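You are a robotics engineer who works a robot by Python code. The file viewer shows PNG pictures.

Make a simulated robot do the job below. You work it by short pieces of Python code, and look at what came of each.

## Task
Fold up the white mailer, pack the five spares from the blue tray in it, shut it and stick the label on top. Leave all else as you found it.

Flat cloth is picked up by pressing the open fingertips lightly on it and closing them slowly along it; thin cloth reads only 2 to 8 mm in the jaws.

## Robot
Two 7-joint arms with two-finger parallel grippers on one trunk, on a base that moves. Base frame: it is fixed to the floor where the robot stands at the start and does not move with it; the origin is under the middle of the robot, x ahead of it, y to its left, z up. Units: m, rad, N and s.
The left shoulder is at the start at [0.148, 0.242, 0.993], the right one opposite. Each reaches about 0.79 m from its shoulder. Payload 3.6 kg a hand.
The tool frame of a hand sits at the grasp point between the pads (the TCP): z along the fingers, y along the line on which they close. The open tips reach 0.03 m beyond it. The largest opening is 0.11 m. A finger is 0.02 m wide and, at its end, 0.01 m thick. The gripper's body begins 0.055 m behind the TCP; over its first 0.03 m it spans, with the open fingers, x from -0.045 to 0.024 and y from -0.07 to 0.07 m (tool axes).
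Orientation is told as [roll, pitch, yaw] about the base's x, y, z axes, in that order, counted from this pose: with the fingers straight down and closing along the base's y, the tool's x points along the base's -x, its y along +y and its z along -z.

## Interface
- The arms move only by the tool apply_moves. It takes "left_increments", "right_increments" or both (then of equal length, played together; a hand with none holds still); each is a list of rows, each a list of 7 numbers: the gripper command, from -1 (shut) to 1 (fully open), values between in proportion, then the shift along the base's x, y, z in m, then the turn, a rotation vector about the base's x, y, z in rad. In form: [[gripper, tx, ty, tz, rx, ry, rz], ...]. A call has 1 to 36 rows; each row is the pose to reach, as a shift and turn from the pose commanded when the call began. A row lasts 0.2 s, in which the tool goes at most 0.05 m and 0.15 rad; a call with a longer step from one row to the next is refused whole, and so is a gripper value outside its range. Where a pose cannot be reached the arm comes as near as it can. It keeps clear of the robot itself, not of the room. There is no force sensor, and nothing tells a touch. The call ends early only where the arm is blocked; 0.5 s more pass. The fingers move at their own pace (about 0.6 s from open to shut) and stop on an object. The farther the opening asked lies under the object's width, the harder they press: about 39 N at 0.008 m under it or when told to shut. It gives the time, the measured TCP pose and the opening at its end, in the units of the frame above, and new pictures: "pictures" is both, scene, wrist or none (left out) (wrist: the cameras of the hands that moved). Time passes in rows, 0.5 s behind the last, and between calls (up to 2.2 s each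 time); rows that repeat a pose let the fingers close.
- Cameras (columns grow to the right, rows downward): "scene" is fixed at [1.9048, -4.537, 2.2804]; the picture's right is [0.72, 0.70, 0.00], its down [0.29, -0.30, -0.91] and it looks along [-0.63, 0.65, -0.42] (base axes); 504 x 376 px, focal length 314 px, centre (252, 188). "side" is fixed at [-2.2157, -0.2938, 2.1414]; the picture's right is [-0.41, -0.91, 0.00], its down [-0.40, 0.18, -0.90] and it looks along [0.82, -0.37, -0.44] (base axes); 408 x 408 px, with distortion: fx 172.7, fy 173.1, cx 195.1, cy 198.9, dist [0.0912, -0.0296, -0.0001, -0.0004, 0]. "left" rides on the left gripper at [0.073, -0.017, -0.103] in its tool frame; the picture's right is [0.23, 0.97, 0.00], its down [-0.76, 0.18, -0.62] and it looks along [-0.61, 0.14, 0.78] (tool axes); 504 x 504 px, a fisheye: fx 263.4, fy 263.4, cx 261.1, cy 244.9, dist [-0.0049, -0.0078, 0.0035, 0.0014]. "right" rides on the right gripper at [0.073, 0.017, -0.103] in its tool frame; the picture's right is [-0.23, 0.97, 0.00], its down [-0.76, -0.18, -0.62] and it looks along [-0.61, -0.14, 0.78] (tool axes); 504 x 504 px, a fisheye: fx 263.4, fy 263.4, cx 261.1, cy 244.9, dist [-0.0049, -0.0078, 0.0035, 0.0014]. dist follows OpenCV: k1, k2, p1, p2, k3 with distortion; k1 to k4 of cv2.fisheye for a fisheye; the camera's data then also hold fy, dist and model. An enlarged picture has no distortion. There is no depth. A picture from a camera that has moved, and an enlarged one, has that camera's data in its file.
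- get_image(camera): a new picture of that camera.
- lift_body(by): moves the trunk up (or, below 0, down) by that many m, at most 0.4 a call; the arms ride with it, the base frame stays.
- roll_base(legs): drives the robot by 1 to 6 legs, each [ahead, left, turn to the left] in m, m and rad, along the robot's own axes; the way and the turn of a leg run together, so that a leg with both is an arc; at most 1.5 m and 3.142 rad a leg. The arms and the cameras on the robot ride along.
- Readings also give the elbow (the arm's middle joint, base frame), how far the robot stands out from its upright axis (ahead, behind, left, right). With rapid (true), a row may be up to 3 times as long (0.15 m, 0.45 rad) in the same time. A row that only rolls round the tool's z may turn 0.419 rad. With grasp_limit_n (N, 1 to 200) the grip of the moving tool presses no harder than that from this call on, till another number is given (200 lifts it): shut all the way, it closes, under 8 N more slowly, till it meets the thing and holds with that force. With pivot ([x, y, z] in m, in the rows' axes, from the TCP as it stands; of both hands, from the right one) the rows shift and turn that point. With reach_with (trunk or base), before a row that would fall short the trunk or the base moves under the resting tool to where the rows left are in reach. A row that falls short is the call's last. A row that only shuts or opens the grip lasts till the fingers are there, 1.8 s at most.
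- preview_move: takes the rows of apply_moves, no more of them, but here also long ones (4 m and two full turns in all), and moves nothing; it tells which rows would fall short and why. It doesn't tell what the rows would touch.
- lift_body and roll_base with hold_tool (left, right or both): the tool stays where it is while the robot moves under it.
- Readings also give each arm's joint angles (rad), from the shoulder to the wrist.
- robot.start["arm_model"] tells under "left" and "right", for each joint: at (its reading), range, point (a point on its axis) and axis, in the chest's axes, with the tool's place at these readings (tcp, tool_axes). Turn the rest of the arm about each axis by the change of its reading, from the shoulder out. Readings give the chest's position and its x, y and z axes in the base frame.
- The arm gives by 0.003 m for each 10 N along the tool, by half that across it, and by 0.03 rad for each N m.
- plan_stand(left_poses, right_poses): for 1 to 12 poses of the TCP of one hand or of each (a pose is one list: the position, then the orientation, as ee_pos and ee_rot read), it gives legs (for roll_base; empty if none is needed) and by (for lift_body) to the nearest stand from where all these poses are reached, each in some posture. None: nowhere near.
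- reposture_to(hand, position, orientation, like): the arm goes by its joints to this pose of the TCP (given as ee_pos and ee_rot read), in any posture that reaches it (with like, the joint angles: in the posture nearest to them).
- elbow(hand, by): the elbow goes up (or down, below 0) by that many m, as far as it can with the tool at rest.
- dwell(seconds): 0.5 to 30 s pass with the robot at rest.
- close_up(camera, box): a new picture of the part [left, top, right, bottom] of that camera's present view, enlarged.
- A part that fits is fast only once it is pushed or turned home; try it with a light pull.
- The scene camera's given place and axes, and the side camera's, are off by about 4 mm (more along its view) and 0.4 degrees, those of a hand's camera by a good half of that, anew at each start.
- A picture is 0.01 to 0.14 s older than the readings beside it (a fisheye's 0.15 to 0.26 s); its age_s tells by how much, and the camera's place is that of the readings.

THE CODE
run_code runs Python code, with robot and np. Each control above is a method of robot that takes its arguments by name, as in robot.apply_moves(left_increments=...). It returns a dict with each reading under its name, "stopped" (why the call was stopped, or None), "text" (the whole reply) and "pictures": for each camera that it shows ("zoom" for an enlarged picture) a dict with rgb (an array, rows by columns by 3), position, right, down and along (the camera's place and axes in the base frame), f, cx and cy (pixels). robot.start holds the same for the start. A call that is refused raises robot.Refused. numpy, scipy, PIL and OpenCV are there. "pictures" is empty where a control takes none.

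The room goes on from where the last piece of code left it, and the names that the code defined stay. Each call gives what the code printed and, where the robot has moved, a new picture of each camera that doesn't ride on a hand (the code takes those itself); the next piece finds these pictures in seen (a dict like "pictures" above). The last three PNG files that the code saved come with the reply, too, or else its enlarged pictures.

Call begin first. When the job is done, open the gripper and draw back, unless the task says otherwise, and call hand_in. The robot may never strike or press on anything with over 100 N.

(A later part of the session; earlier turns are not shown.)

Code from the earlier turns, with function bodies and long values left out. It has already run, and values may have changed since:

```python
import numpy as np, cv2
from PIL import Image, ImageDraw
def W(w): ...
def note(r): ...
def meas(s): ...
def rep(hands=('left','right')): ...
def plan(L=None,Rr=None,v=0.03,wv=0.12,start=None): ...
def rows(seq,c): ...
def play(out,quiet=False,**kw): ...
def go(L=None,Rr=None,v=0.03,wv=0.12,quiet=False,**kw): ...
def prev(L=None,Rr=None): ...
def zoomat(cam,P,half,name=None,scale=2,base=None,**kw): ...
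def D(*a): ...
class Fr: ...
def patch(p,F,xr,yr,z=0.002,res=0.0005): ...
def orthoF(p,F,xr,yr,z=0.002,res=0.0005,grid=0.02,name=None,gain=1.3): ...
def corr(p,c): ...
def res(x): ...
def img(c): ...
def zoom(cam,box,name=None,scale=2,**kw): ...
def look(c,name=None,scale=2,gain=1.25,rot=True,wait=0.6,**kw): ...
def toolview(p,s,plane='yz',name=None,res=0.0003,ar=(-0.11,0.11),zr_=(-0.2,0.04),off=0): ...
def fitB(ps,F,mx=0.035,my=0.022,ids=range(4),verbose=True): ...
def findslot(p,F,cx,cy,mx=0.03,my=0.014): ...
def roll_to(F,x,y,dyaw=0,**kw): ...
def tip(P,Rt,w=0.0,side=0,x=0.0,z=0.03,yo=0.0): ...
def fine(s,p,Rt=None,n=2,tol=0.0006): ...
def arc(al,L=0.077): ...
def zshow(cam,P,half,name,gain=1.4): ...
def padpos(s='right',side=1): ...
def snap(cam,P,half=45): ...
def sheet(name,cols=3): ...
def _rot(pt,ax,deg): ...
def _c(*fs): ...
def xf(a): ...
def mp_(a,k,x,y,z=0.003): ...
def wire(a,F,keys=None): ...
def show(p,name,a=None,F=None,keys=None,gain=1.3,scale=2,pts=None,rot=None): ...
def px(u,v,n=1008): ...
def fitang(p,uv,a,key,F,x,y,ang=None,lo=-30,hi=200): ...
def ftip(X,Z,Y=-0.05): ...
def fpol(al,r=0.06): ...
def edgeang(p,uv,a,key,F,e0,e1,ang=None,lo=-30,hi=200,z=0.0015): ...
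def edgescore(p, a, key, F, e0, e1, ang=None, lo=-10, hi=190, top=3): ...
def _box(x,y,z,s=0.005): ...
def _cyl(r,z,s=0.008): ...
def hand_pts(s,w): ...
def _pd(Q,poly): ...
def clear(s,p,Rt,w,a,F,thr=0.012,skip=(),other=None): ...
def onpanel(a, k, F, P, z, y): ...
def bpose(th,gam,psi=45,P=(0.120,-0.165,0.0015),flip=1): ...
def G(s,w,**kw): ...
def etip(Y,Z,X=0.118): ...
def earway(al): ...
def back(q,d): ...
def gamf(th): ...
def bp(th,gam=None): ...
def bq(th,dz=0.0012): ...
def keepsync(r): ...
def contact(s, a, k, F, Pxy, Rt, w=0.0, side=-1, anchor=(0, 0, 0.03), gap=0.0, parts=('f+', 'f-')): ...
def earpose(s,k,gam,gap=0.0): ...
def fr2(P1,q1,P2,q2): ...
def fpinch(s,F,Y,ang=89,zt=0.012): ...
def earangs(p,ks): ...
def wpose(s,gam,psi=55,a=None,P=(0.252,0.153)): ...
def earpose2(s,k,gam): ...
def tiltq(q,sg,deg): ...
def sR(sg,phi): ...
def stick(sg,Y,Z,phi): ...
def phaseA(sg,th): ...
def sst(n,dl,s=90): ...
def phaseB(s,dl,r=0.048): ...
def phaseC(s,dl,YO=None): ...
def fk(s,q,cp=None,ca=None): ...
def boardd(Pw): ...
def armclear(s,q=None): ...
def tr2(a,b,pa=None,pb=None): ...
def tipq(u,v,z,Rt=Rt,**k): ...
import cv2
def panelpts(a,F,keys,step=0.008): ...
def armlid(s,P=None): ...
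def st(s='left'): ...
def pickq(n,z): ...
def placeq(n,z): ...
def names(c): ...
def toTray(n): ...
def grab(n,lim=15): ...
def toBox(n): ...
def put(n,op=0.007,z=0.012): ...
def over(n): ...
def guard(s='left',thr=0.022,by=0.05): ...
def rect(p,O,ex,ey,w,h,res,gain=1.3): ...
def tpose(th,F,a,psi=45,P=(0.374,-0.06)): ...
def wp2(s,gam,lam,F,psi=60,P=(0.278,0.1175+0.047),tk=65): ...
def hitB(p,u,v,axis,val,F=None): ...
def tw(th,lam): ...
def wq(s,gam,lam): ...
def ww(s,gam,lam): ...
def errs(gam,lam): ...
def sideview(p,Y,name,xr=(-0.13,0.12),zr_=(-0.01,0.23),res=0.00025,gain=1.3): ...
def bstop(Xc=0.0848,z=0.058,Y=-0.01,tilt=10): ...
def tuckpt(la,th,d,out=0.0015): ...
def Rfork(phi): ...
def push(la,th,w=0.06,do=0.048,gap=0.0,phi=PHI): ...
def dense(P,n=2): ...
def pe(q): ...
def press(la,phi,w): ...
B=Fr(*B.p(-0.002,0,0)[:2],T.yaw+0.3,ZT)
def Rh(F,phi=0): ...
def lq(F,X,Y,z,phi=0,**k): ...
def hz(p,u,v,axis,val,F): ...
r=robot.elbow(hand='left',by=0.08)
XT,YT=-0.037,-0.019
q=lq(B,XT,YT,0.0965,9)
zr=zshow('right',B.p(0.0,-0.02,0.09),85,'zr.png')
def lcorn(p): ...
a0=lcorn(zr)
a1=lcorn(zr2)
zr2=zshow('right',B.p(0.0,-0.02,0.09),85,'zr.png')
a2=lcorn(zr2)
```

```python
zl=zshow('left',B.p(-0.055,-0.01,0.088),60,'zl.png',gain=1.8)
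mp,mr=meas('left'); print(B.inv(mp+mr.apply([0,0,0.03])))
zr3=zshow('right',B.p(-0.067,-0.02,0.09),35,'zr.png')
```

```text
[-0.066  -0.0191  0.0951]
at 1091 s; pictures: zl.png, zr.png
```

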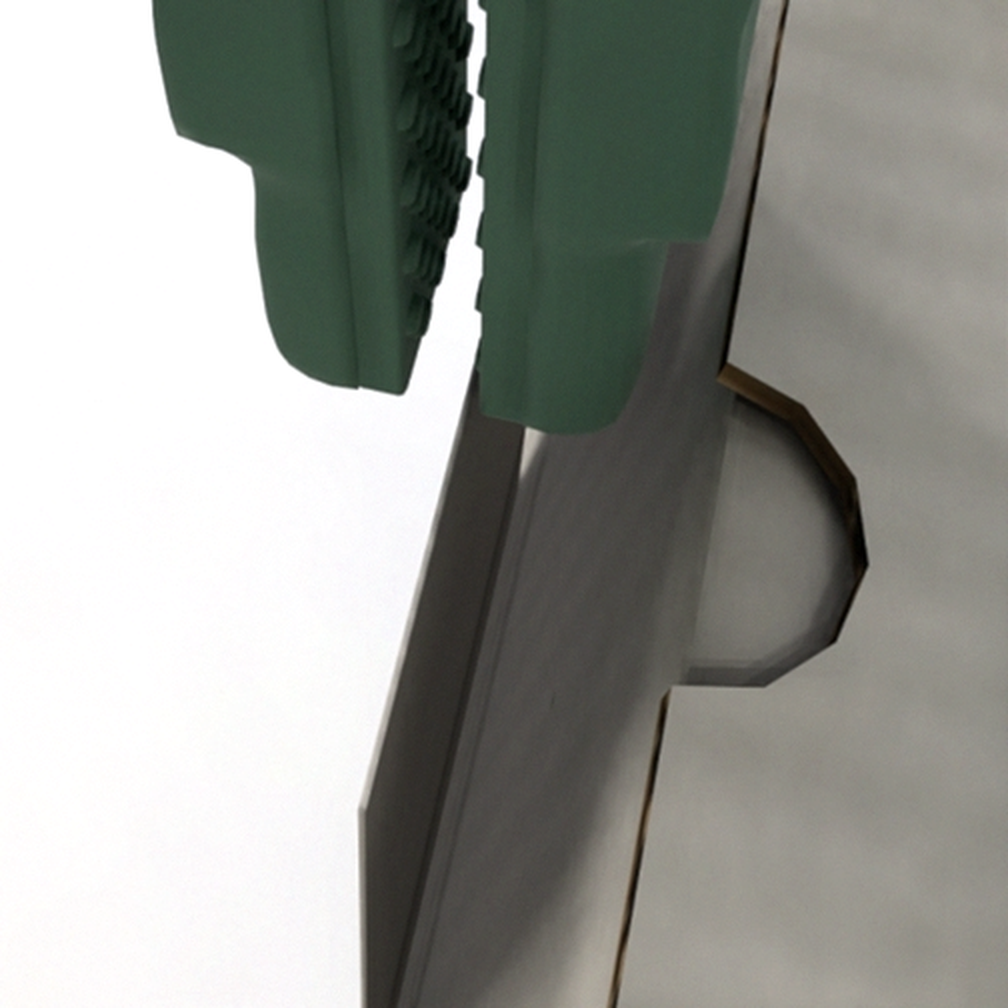

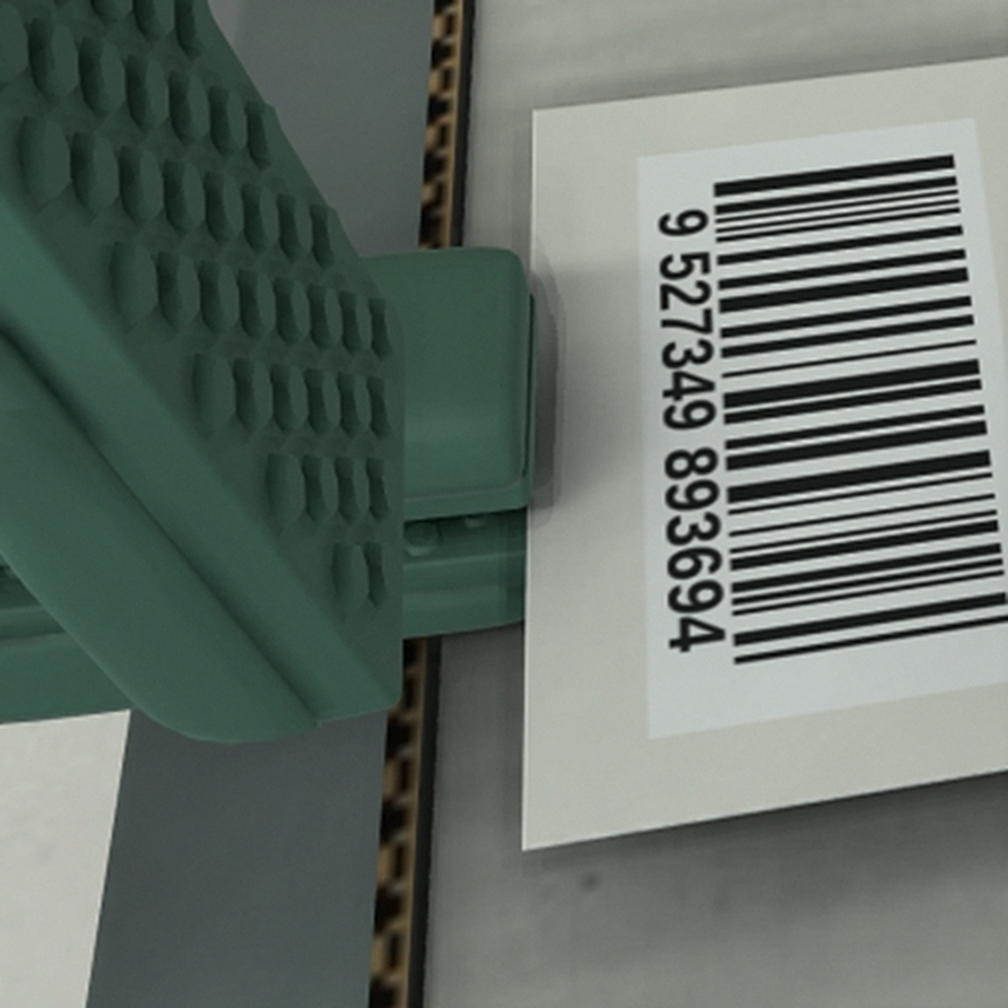

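```python
go(L=[lq(B,XT-0.017,YT-0.0015,0.095,9)],v=0.0015)
note(robot.dwell(seconds=0.6))
zr2=zshow('right',B.p(0.0,-0.02,0.09),85,'zr.png'); a3=lcorn(zr2)
Image.fromarray(np.hstack([a2,a3])).save('o.png')
```

```text
left p [ 0.5926 -0.1765  0.8805] rpy [ 81.    0.1 -78. ] w 0.0039 err mm [ 0.1 -0.6  0.3] deg [ 0.1 -0.   0. ] q [ 1.41  0.09 -1.99  1.94  0.75 -2.52  1.33] elb [0.44 0.06 1.  ]
at 1094 s; pictures: scene, side, zr.png, o.png
```

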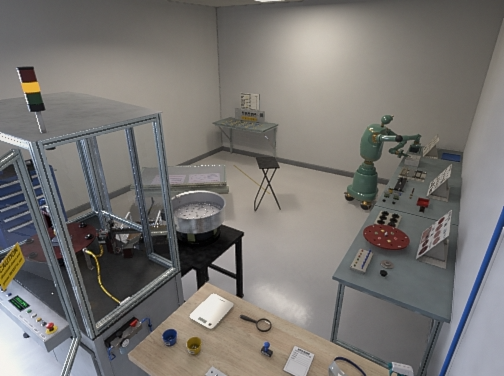

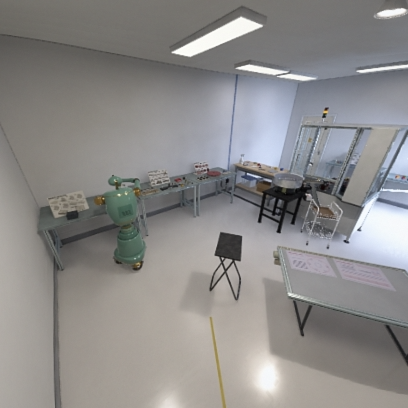

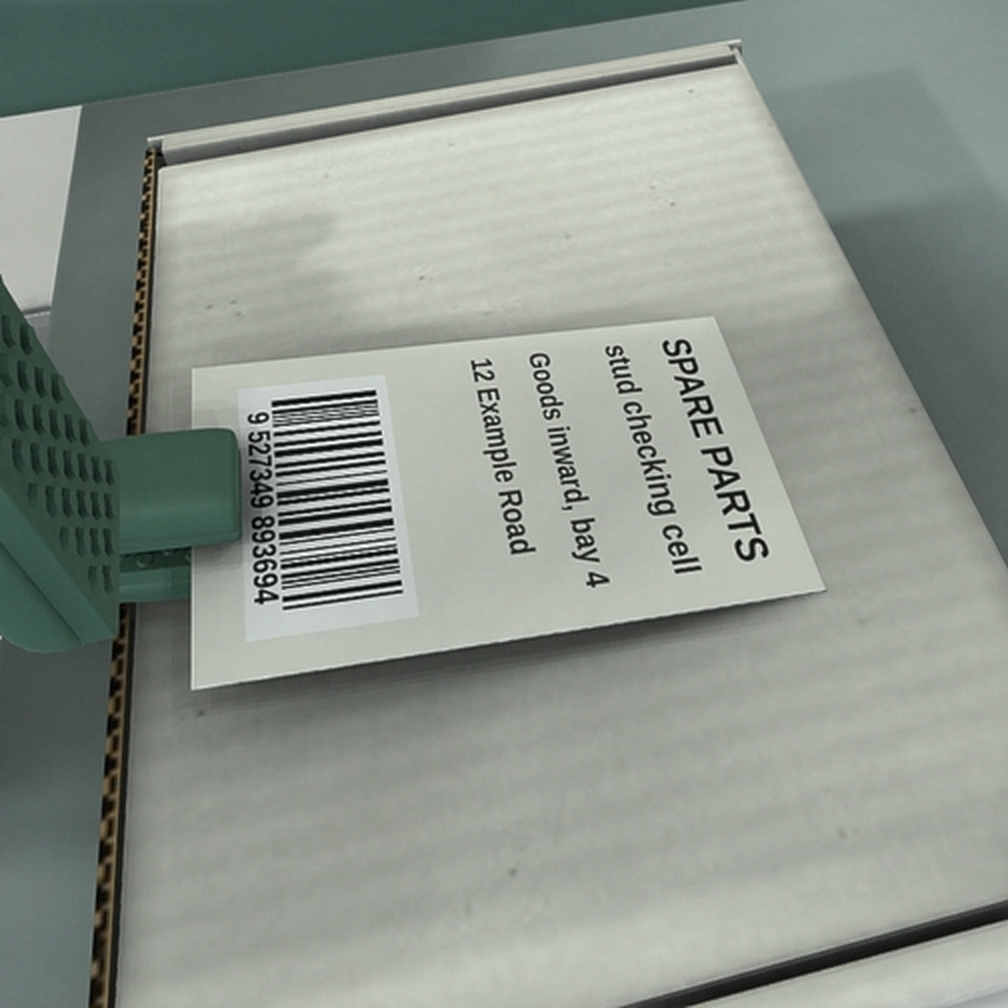

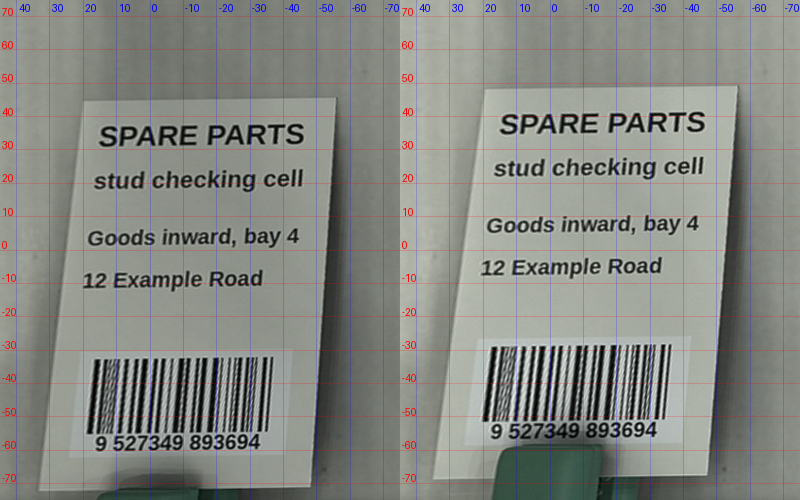

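```python
go(L=[lq(B,XT-0.017,YT-0.0015,0.0972,9)],v=0.001,quiet=True)
go(L=[dict(g=-1,n=4)],quiet=True)
go(L=[lq(B,XT-0.017,YT-0.0015,0.100,9),lq(B,XT-0.004,YT-0.004,0.100,9),lq(B,XT-0.004,YT-0.004,0.0968,9)],v=0.002)
go(L=[dict(w=0.005,n=4)],quiet=True)
note(robot.dwell(seconds=0.6))
a4=lcorn(zoomat('right',B.p(0.0,-0.02,0.09),85))
go(L=[lq(B,XT-0.009,YT-0.004,0.0945,9),lq(B,XT-0.024,YT-0.004,0.0945,9)],v=0.002)
note(robot.dwell(seconds=0.8))
zr2=zshow('right',B.p(0.0,-0.02,0.09),85,'zr.png'); a5=lcorn(zr2)
Image.fromarray(np.hstack([a4,a5])).save('o.png')
```

```text
left p [ 0.6056 -0.1749  0.8821] rpy [ 81.    0.1 -78. ] w 0.0 err mm [-0.1  0.7  0.1] deg [ 0.1 -0.   0. ] q [ 1.45  0.08 -2.    1.91  0.74 -2.44  1.3 ] elb [0.45 0.06 1.01]
left p [ 0.5859 -0.1797  0.88  ] rpy [ 80.9   0.1 -78. ] w 0.0042 err mm [-0.3  0.1  0.3] deg [0.  0.1 0. ] q [ 1.38  0.09 -1.97  1.95  0.74 -2.55  1.32] elb [0.44 0.06 0.99]
at 1104 s; pictures: scene, side, zr.png, o.png
```

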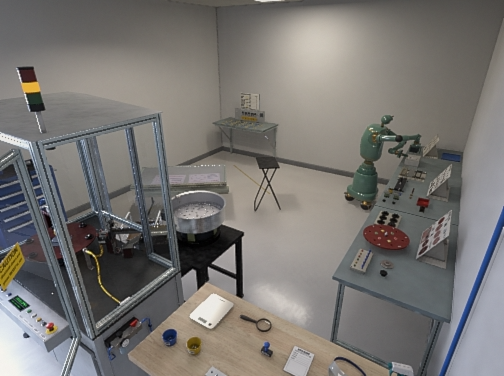

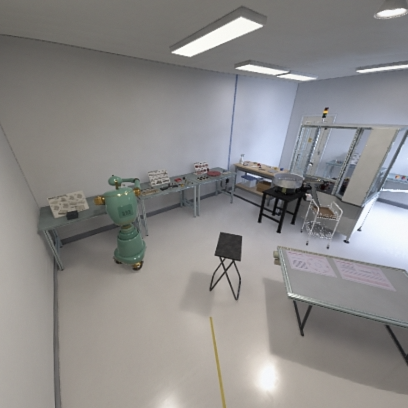

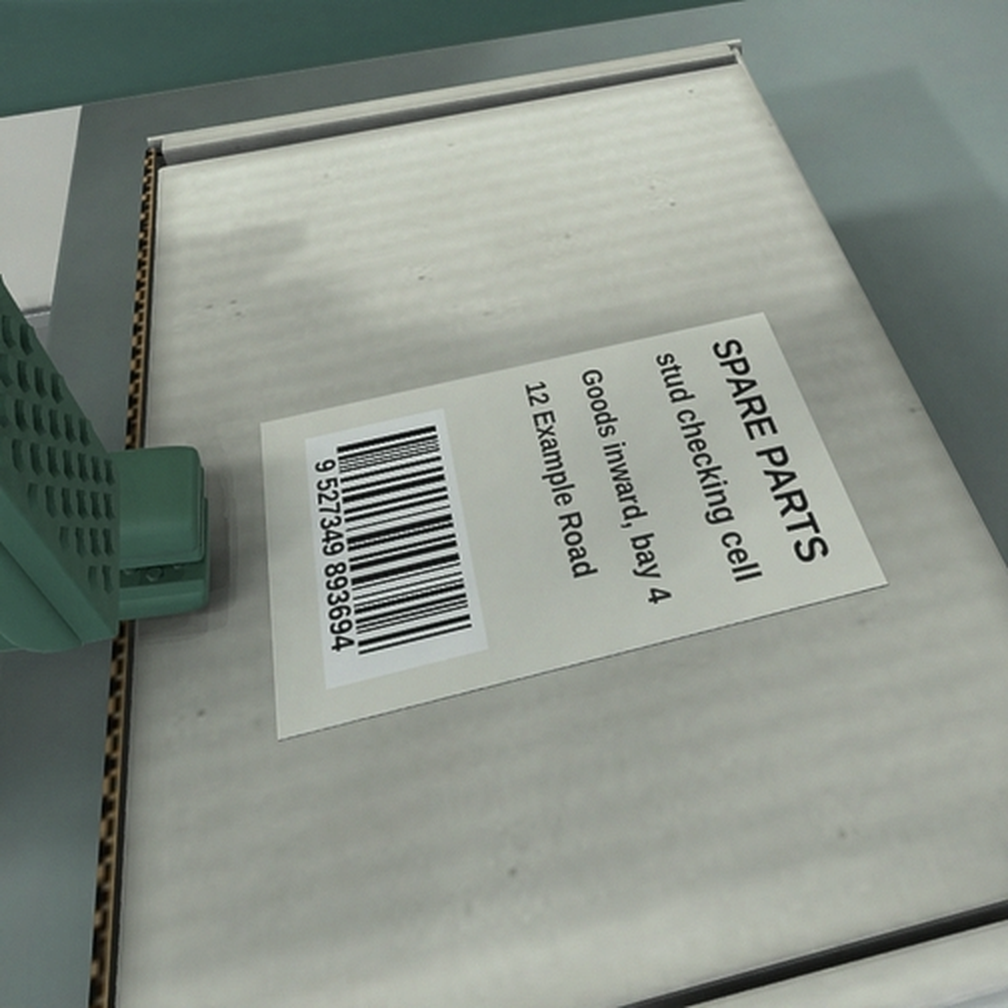

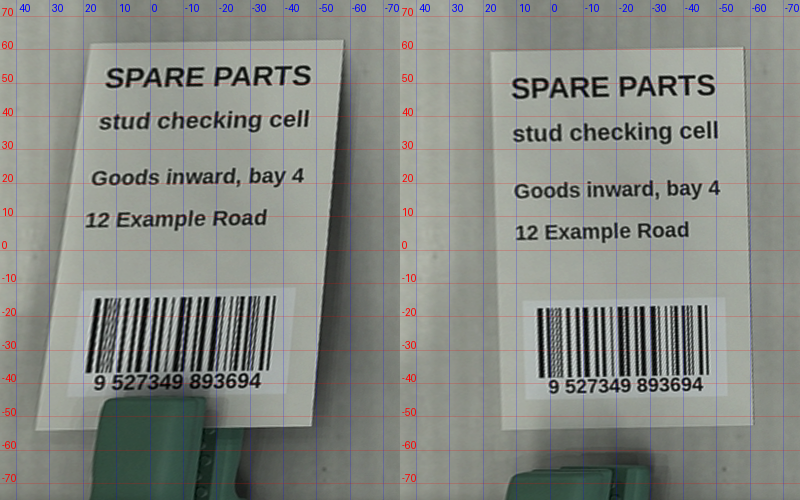

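```python
go(L=[lq(B,-0.065,-0.02,0.115,12),lq(B,-0.06,0.10,0.17,30),dict(p=B.p(-0.06,0.22,0.22),R=B.D(0,-10,-60),w=0.11)],v=0.02,wv=0.1,quiet=True); st()
Rp=B.D(0,0,90); LCX,LCY=0.0035,-0.0215
def pq(X,Y,z,**k): return dict(p=B.p(X,Y,z+0.03),R=Rp,**k)
def pressat(X,Y,w,give=0.0036,zmin=0.069,z0=0.083):
    go(Rr=[pq(X,Y,0.095,w=w)],quiet=True,v=0.02)
    go(Rr=[pq(X,Y,z0)],quiet=True,v=0.004); note(robot.dwell(seconds=0.5))
    e0=B.inv(meas('right')[0])[2]-0.03-z0; log=[]
    for z in np.arange(0.0785,zmin-1e-6,-0.0015):
        go(Rr=[pq(X,Y,z)],quiet=True,v=0.002); note(robot.dwell(seconds=0.5))
        zm=B.inv(meas('right')[0])[2]-0.03; e=zm-z-e0; log.append((round(z*1e3,1),round(zm*1e3,1),round(e*1e3,1)))
        if e>give: break
    note(robot.dwell(seconds=1.5)); print(X,Y,'e0',round(e0*1e3,1),log)
def lift(X,Y): go(Rr=[pq(X,Y,0.082)],quiet=True,v=0.003); go(Rr=[pq(X,Y,0.097)],quiet=True,v=0.008)
go(Rr=[pq(LCX,LCY,0.14,w=0.0)],quiet=True); st('right')
pressat(LCX,LCY,0.0); st('right')
pr=look('right','r0.png',wait=0)
lift(LCX,LCY)
pr=look('right','r.png')
```

```text
board 0.294 lid 0.255 elb [-0.119  0.296  0.349] tcp [0.079 0.049 0.22 ] q [ 1.8   0.9  -1.37  1.89  2.3  -1.95  0.58]
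   board 0.397 lid 0.183 elb [-0.02  -0.427  0.398] tcp [ 0.141 -0.19   0.172] q [ 2.    0.14 -1.84  1.25  2.37 -1.7   0.02]
0.0035 -0.0215 e0 -0.3 [(np.float64(78.5), np.float64(78.6), np.float64(0.4)), (np.float64(77.0), np.float64(77.4), np.float64(0.7)), (np.float64(75.5), np.float64(77.4), np.float64(2.2)), (np.float64(74.0), np.float64(77.3), np.float64(3.6))]
   board 0.38 lid 0.12 elb [-0.014 -0.428  0.361] tcp [ 0.14  -0.191  0.107] q [ 1.87  0.13 -1.86  1.24  2.22 -1.59 -0.01]
at 1120 s; pictures: scene, side, r0.png, r.png
```

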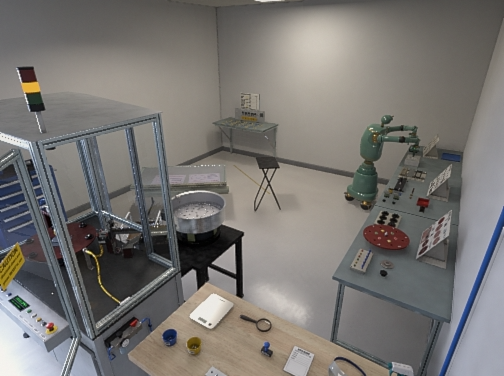

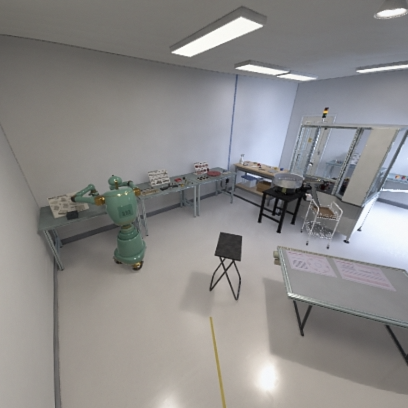

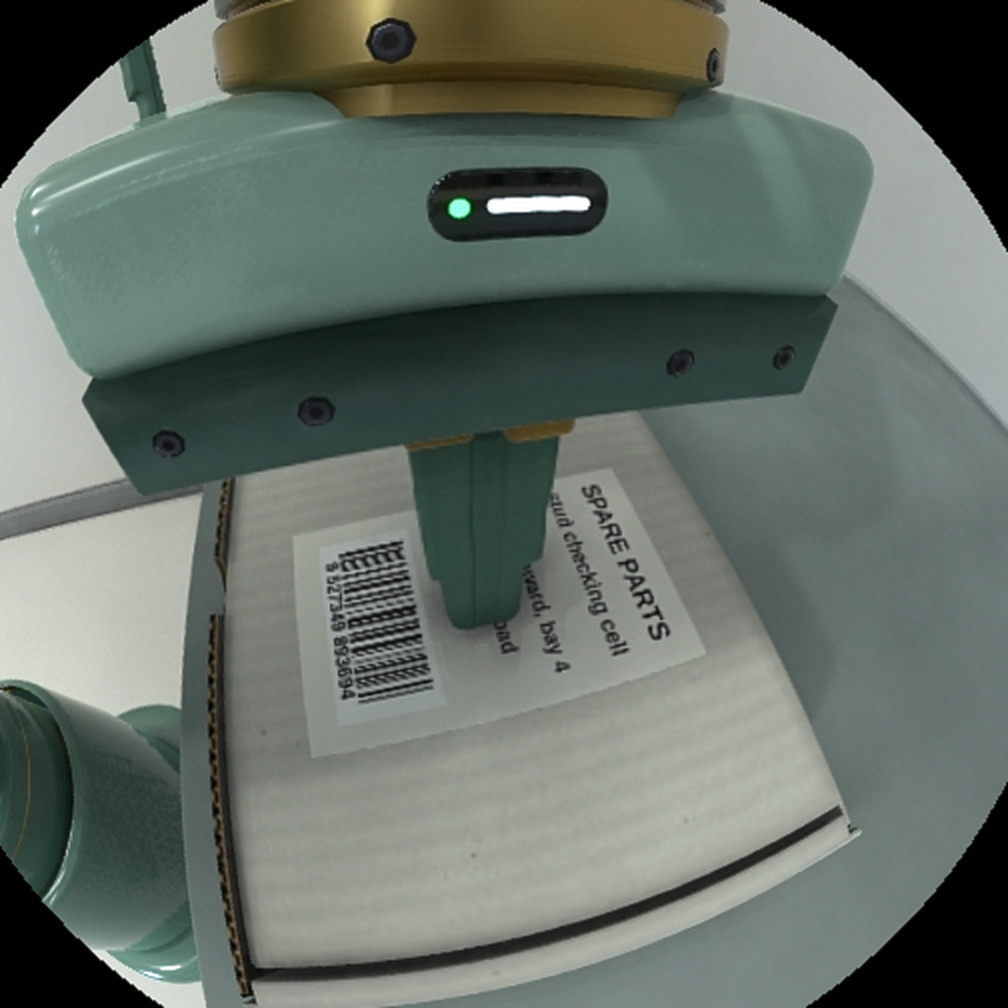

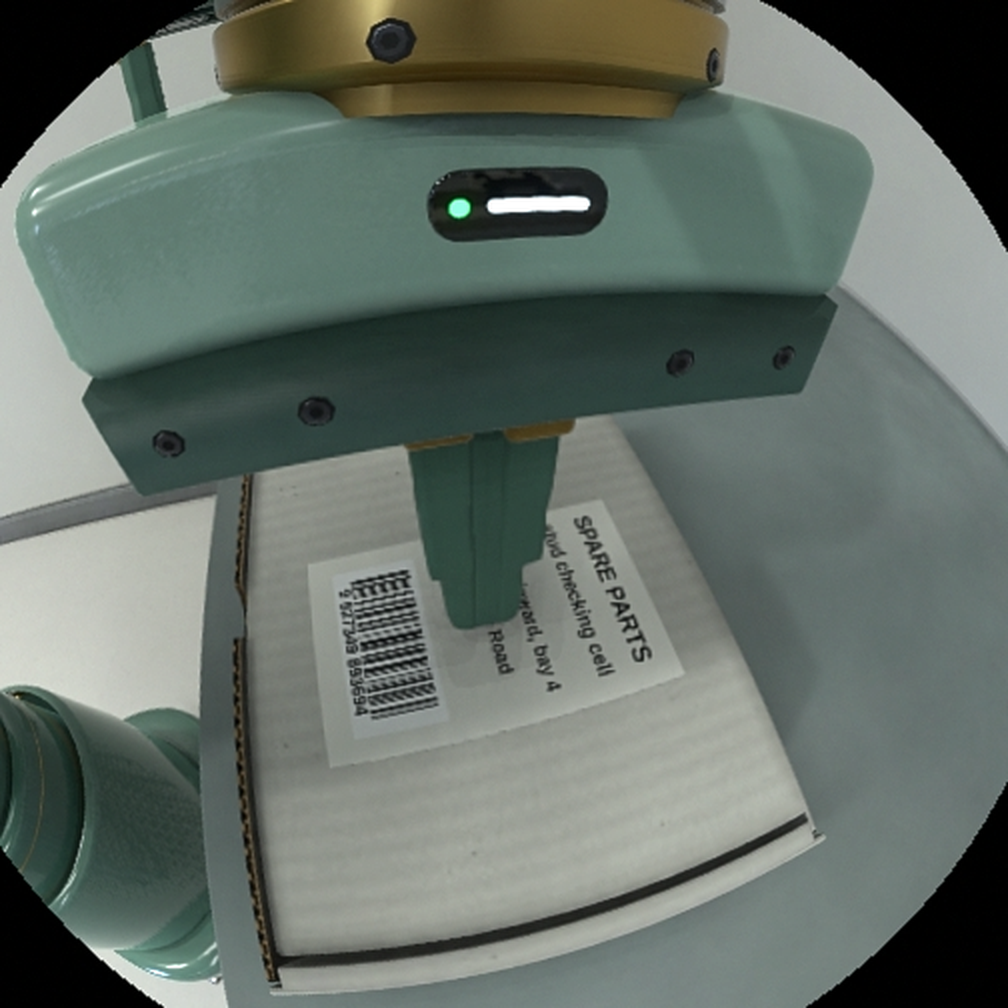

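```python
for dx,dy in ((0.042,0.024),(0.042,-0.024),(0,-0.024),(-0.042,-0.024),(-0.042,0.024),(0,0.024)):
    X,Y=LCX+dx-dy*0.024,LCY+dy+dx*0.024
    pressat(X,Y,0.0,give=0.003); lift(X,Y)
go(Rr=[pq(LCX,LCY-0.03,0.13)],quiet=True)
pr=look('right','r.png')
orthoF(pr,B,(-0.11,0.11),(-0.15,0.15),z=0.0775,res=0.0003,grid=0.02,name='o.png')
```

```text
0.044924000000000006 0.0035080000000000024 e0 -1.1 [(np.float64(78.5), np.float64(79.4), np.float64(2.0)), (np.float64(77.0), np.float64(79.1), np.float64(3.2))]
0.046076000000000006 -0.044492 e0 -0.9 [(np.float64(78.5), np.float64(79.0), np.float64(1.4)), (np.float64(77.0), np.float64(78.8), np.float64(2.7)), (np.float64(75.5), np.float64(78.7), np.float64(4.1))]
0.004076 -0.0455 e0 0.5 [(np.float64(78.5), np.float64(77.3), np.float64(-1.7)), (np.float64(77.0), np.float64(77.1), np.float64(-0.4)), (np.float64(75.5), np.float64(77.0), np.float64(1.0)), (np.float64(74.0), np.float64(76.9), np.float64(2.4)), (np.float64(72.5), np.float64(76.9), np.float64(3.9))]
-0.037924 -0.046508 e0 -0.4 [(np.float64(78.5), np.float64(78.6), np.float64(0.5)), (np.float64(77.0), np.float64(76.6), np.float64(0.0)), (np.float64(75.5), np.float64(75.9), np.float64(0.8)), (np.float64(74.0), np.float64(75.6), np.float64(2.0)), (np.float64(72.5), np.float64(75.5), np.float64(3.4))]
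-0.039076 0.0014920000000000022 e0 1.6 [(np.float64(78.5), np.float64(78.6), np.float64(-1.5)), (np.float64(77.0), np.float64(76.4), np.float64(-2.2)), (np.float64(75.5), np.float64(76.5), np.float64(-0.6)), (np.float64(74.0), np.float64(76.3), np.float64(0.7)), (np.float64(72.5), np.float64(76.2), np.float64(2.1)), (np.float64(71.0), np.float64(76.1), np.float64(3.5))]
0.002924 0.0025000000000000022 e0 -0.9 [(np.float64(78.5), np.float64(78.5), np.float64(0.9)), (np.float64(77.0), np.float64(77.6), np.float64(1.5)), (np.float64(75.5), np.float64(77.4), np.float64(2.8)), (np.float64(74.0), np.float64(77.4), np.float64(4.3))]
at 1183 s; pictures: scene, side, r.png, o.png
```

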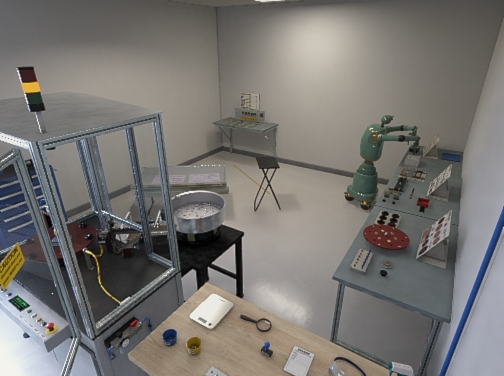

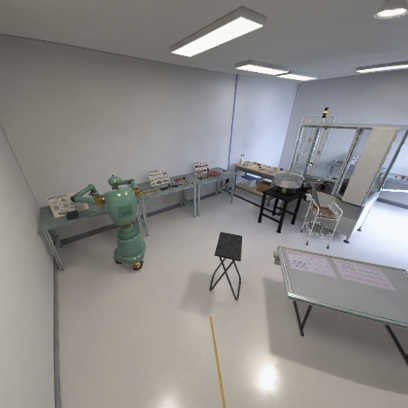

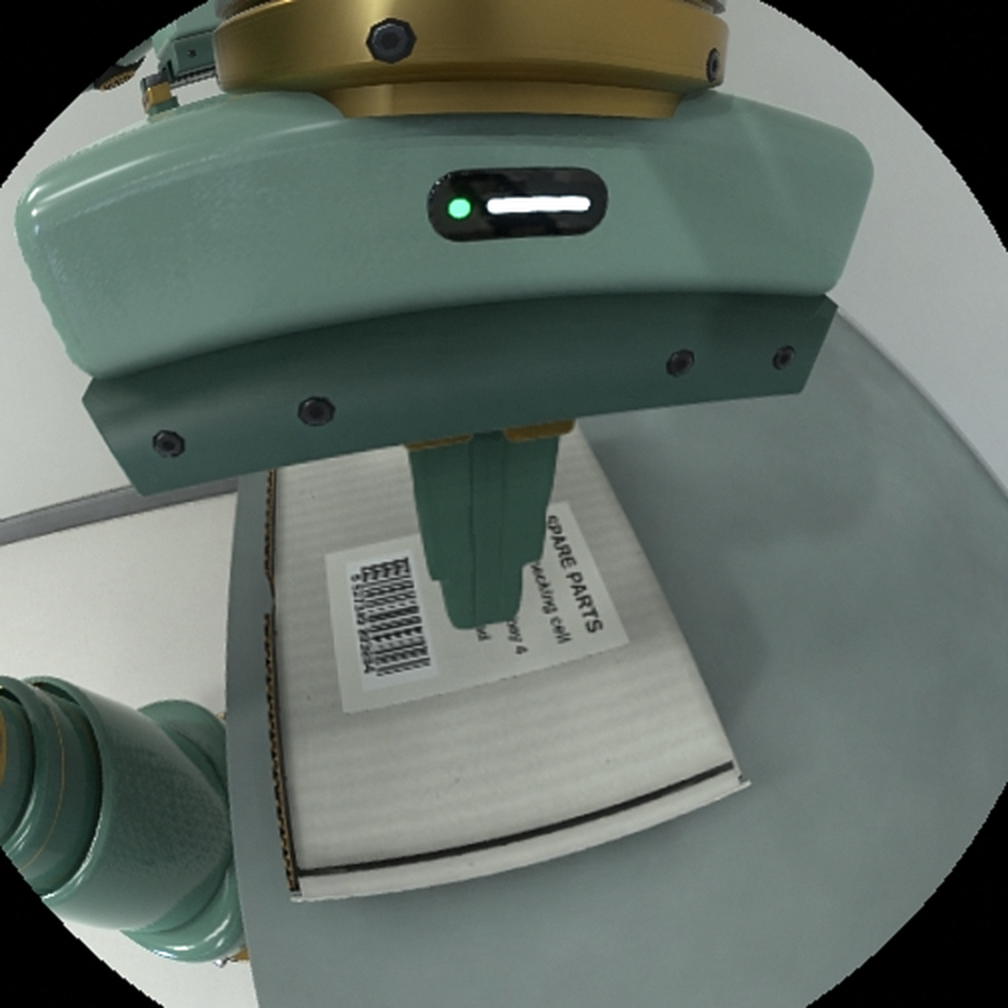

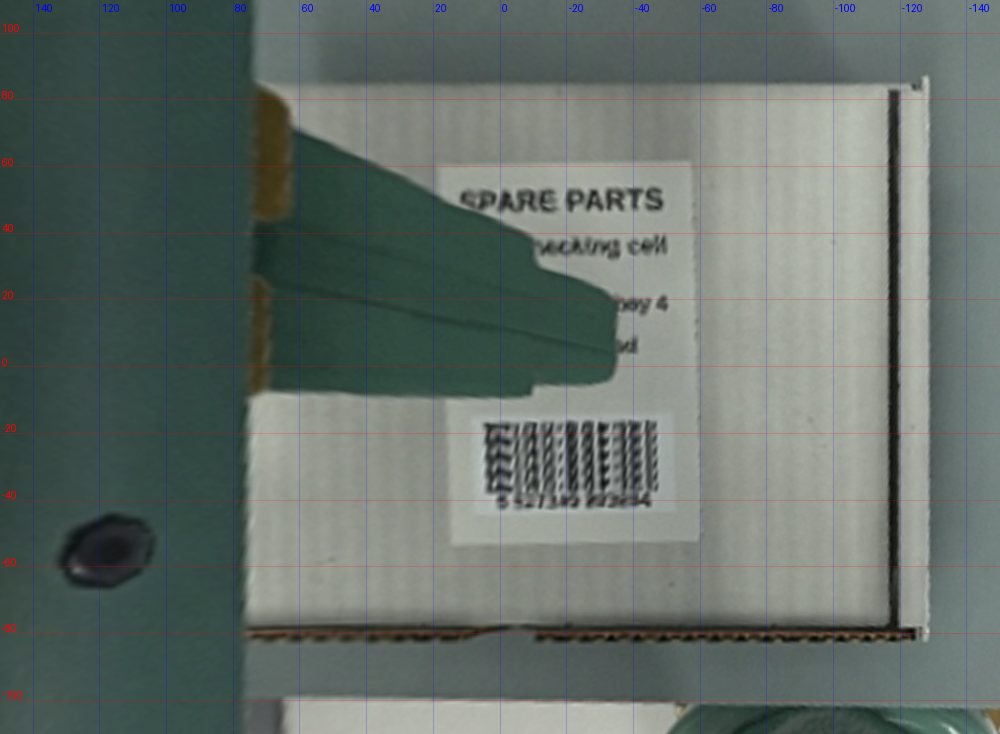

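```python
go(Rr=[pq(LCX,LCY,0.095)],quiet=True); go(Rr=[pq(LCX,LCY,0.083)],v=0.004,quiet=True); go(Rr=[pq(LCX,LCY,0.0758)],v=0.002)
pa=look('right',None); m0=B.inv(meas('right')[0])
go(Rr=[pq(LCX,LCY+0.007,0.0758)],v=0.001)
pb=look('right',None); m1=B.inv(meas('right')[0]); print(m0,m1)
a=np.array(orthoF(pa,B,(-0.095,0.095),(-0.14,0.0),z=0.0775,res=0.00028,grid=0.01)); b=np.array(orthoF(pb,B,(-0.095,0.095),(-0.14,0.0),z=0.0775,res=0.00028,grid=0.01))
Image.fromarray(np.hstack([a,b])).save('o.png')
lift(LCX,LCY+0.007)
```

```text
right p [ 0.6778 -0.1592  0.8878] rpy [ -0.1  -0.3 101.8] w 0.0 err mm [-0.1 -0.5  1.5] deg [ 0.3  0.  -0.2] q [ 1.88  0.13 -1.88  1.24  2.23 -1.57 -0.03] elb [ 0.57 -0.42  1.14]
right p [ 0.6767 -0.1522  0.8878] rpy [ -0.1  -0.2 101.8] w 0.0 err mm [ 0.2 -0.3  1.5] deg [ 0.2 -0.  -0.2] q [ 1.88  0.11 -1.88  1.22  2.24 -1.58 -0.02] elb [ 0.57 -0.41  1.14]
[ 0.0033 -0.0219  0.1073] [ 0.0036 -0.0149  0.1073]
at 1191 s; pictures: scene, side, o.png
```

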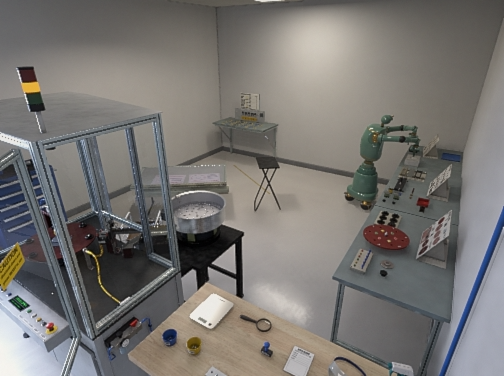

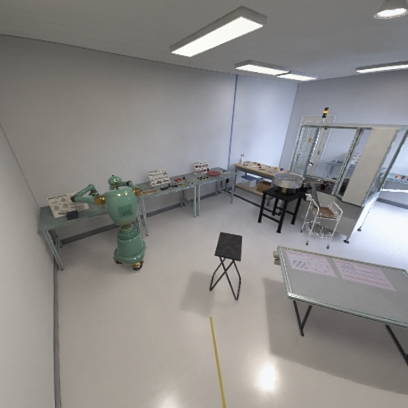

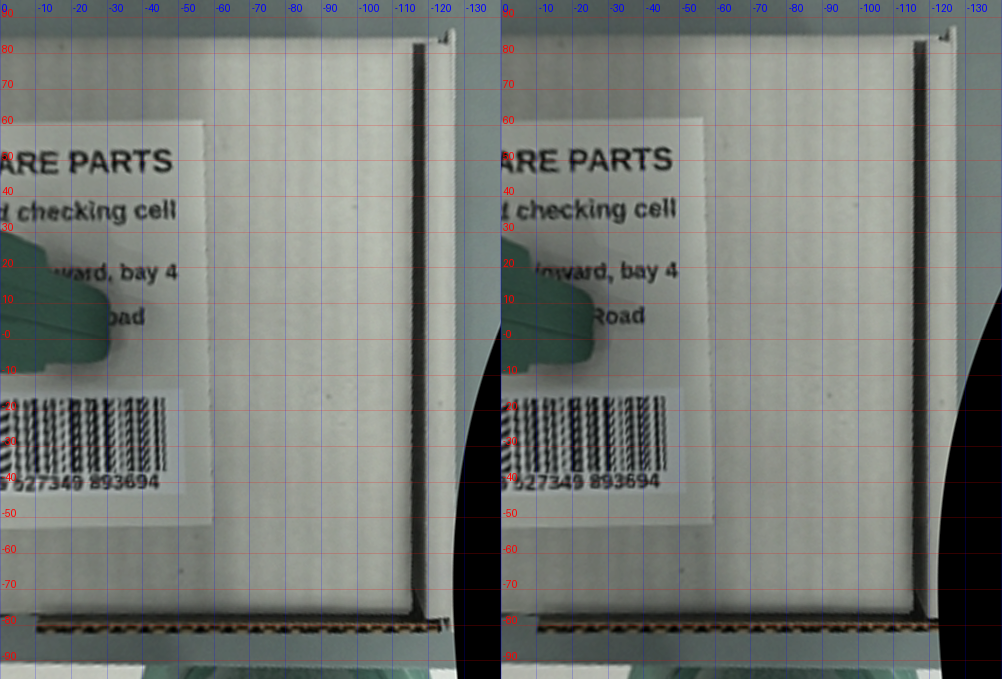

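```python
go(Rr=[pq(LCX,LCY-0.02,0.15,w=0.11),dict(p=B.p(-0.02,-0.12,0.22),R=B.D(0,-10,80))],quiet=True)
pa=look('right',None)
note(robot.dwell(seconds=30))
pb=look('right','r.png')
za=zoomat('right',B.p(0,0,0.078),130)
orthoF(za,B,(-0.11,0.11),(-0.15,0.15),z=0.0775,res=0.0003,grid=0,name='o.png')
print(np.abs(cv2.GaussianBlur(pa['rgb'].astype(np.float32),(0,0),1.5)-cv2.GaussianBlur(pb['rgb'].astype(np.float32),(0,0),1.5)).max())
go(L=[dict(p=B.p(-0.10,0.26,0.25),R=B.D(0,0,-45),w=0.11)],Rr=[dict(p=B.p(-0.10,-0.26,0.25),R=B.D(0,0,45),w=0.11)],quiet=True)
r=roll_to(B,-0.72,0.0,dyaw=0); rep()
zoom('scene',[395,128,470,184],'s.png')
```

```text
18.11119
robot [-0.7191  0.0032] 0.2 T [-0.5806 -0.1706] None chest [0.0437, -0.2697, 1.1203]
left p [0.3674 0.0666 1.0294] rpy [  0.    0.2 -32.8] w 0.1103 err mm [0. 0. 0.] deg [0. 0. 0.] q [ 2.04  0.98 -1.55  1.96  2.54 -2.15  0.96] elb [0.15 0.25 1.17]
right p [ 0.4732 -0.4432  1.0298] rpy [-0.1  0.  57.1] w 0.1101 err mm [0. 0. 0.] deg [0. 0. 0.] q [ 2.45  0.92 -2.06  1.98  2.5  -1.78  0.71] elb [ 0.33 -0.7   1.24]
at 1227 s; pictures: scene, side, r.png, o.png, s.png
```

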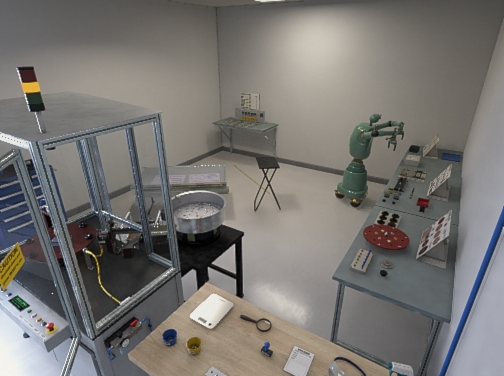

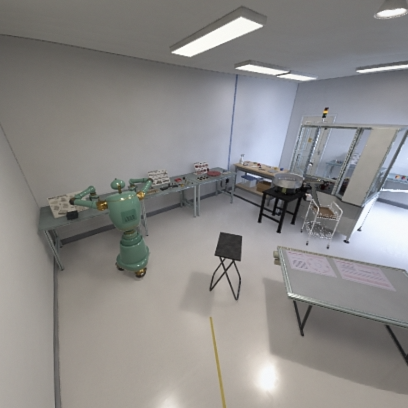

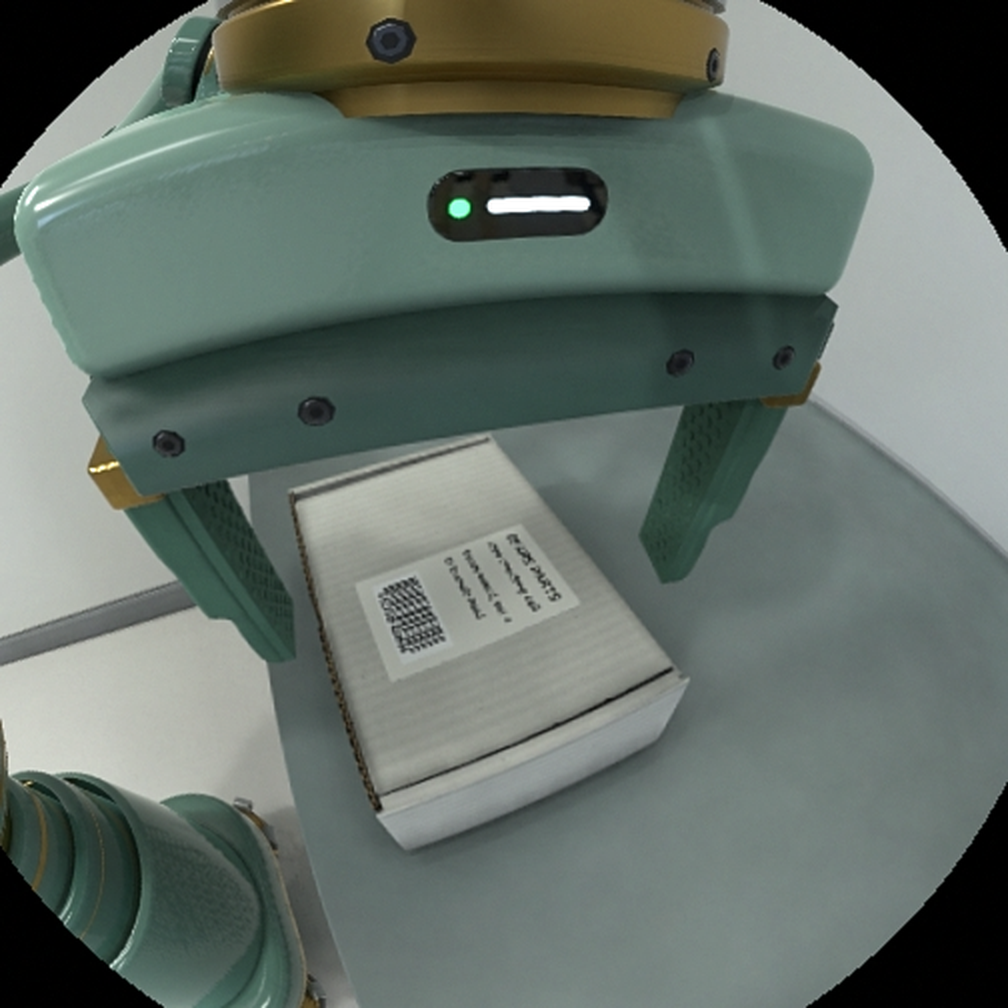

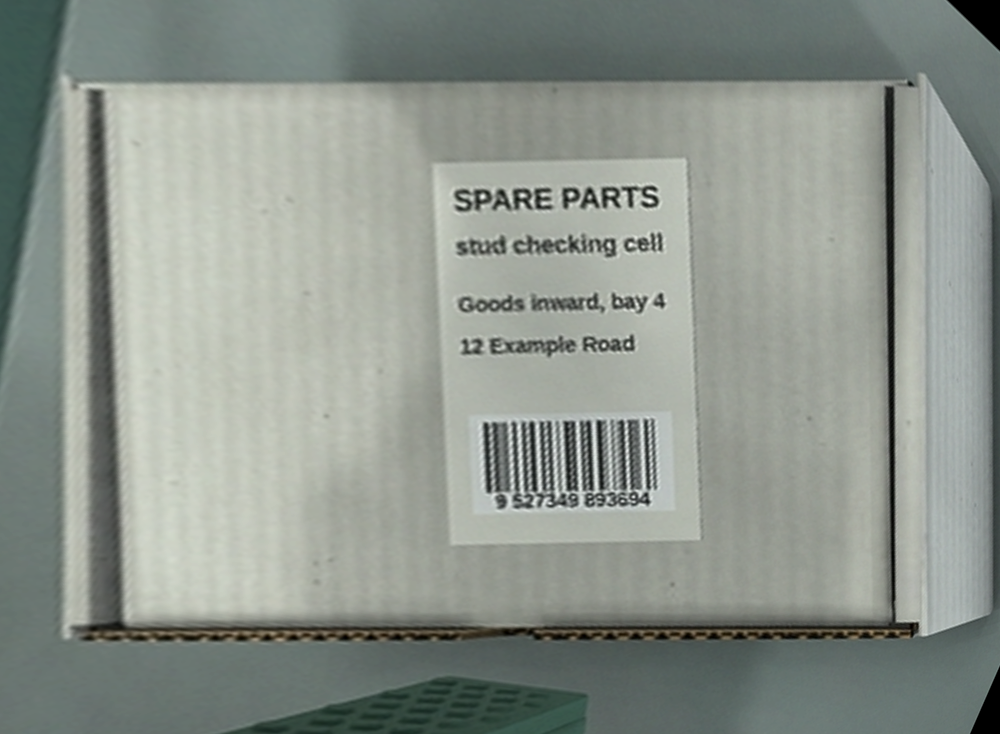

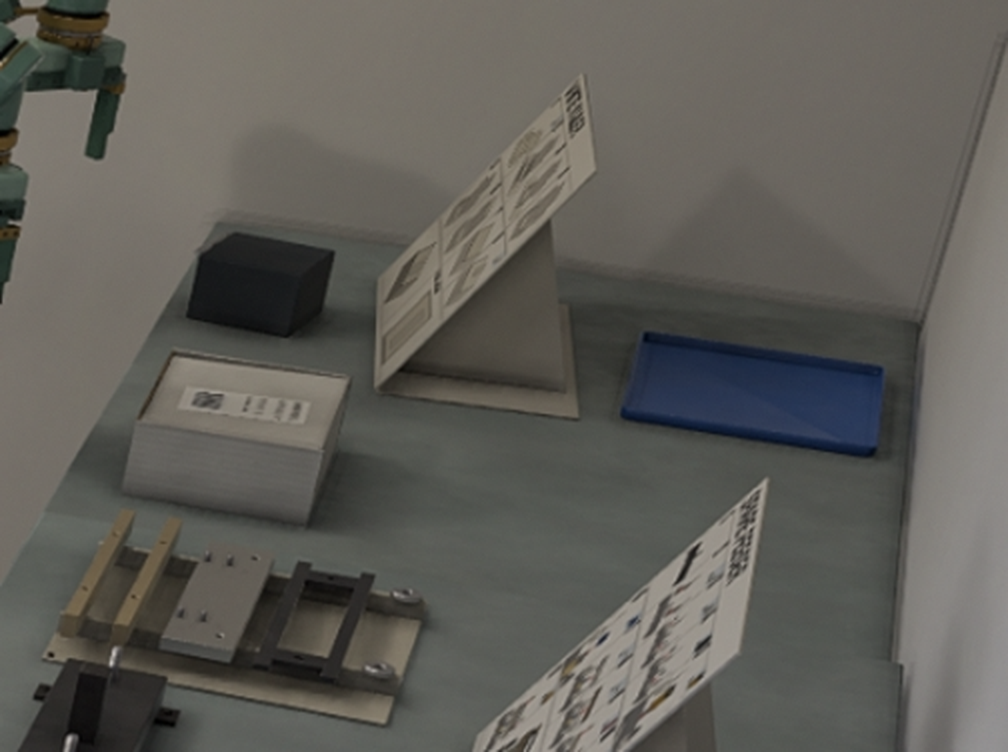

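Request:
hand_in()

```text
Handed in.
```

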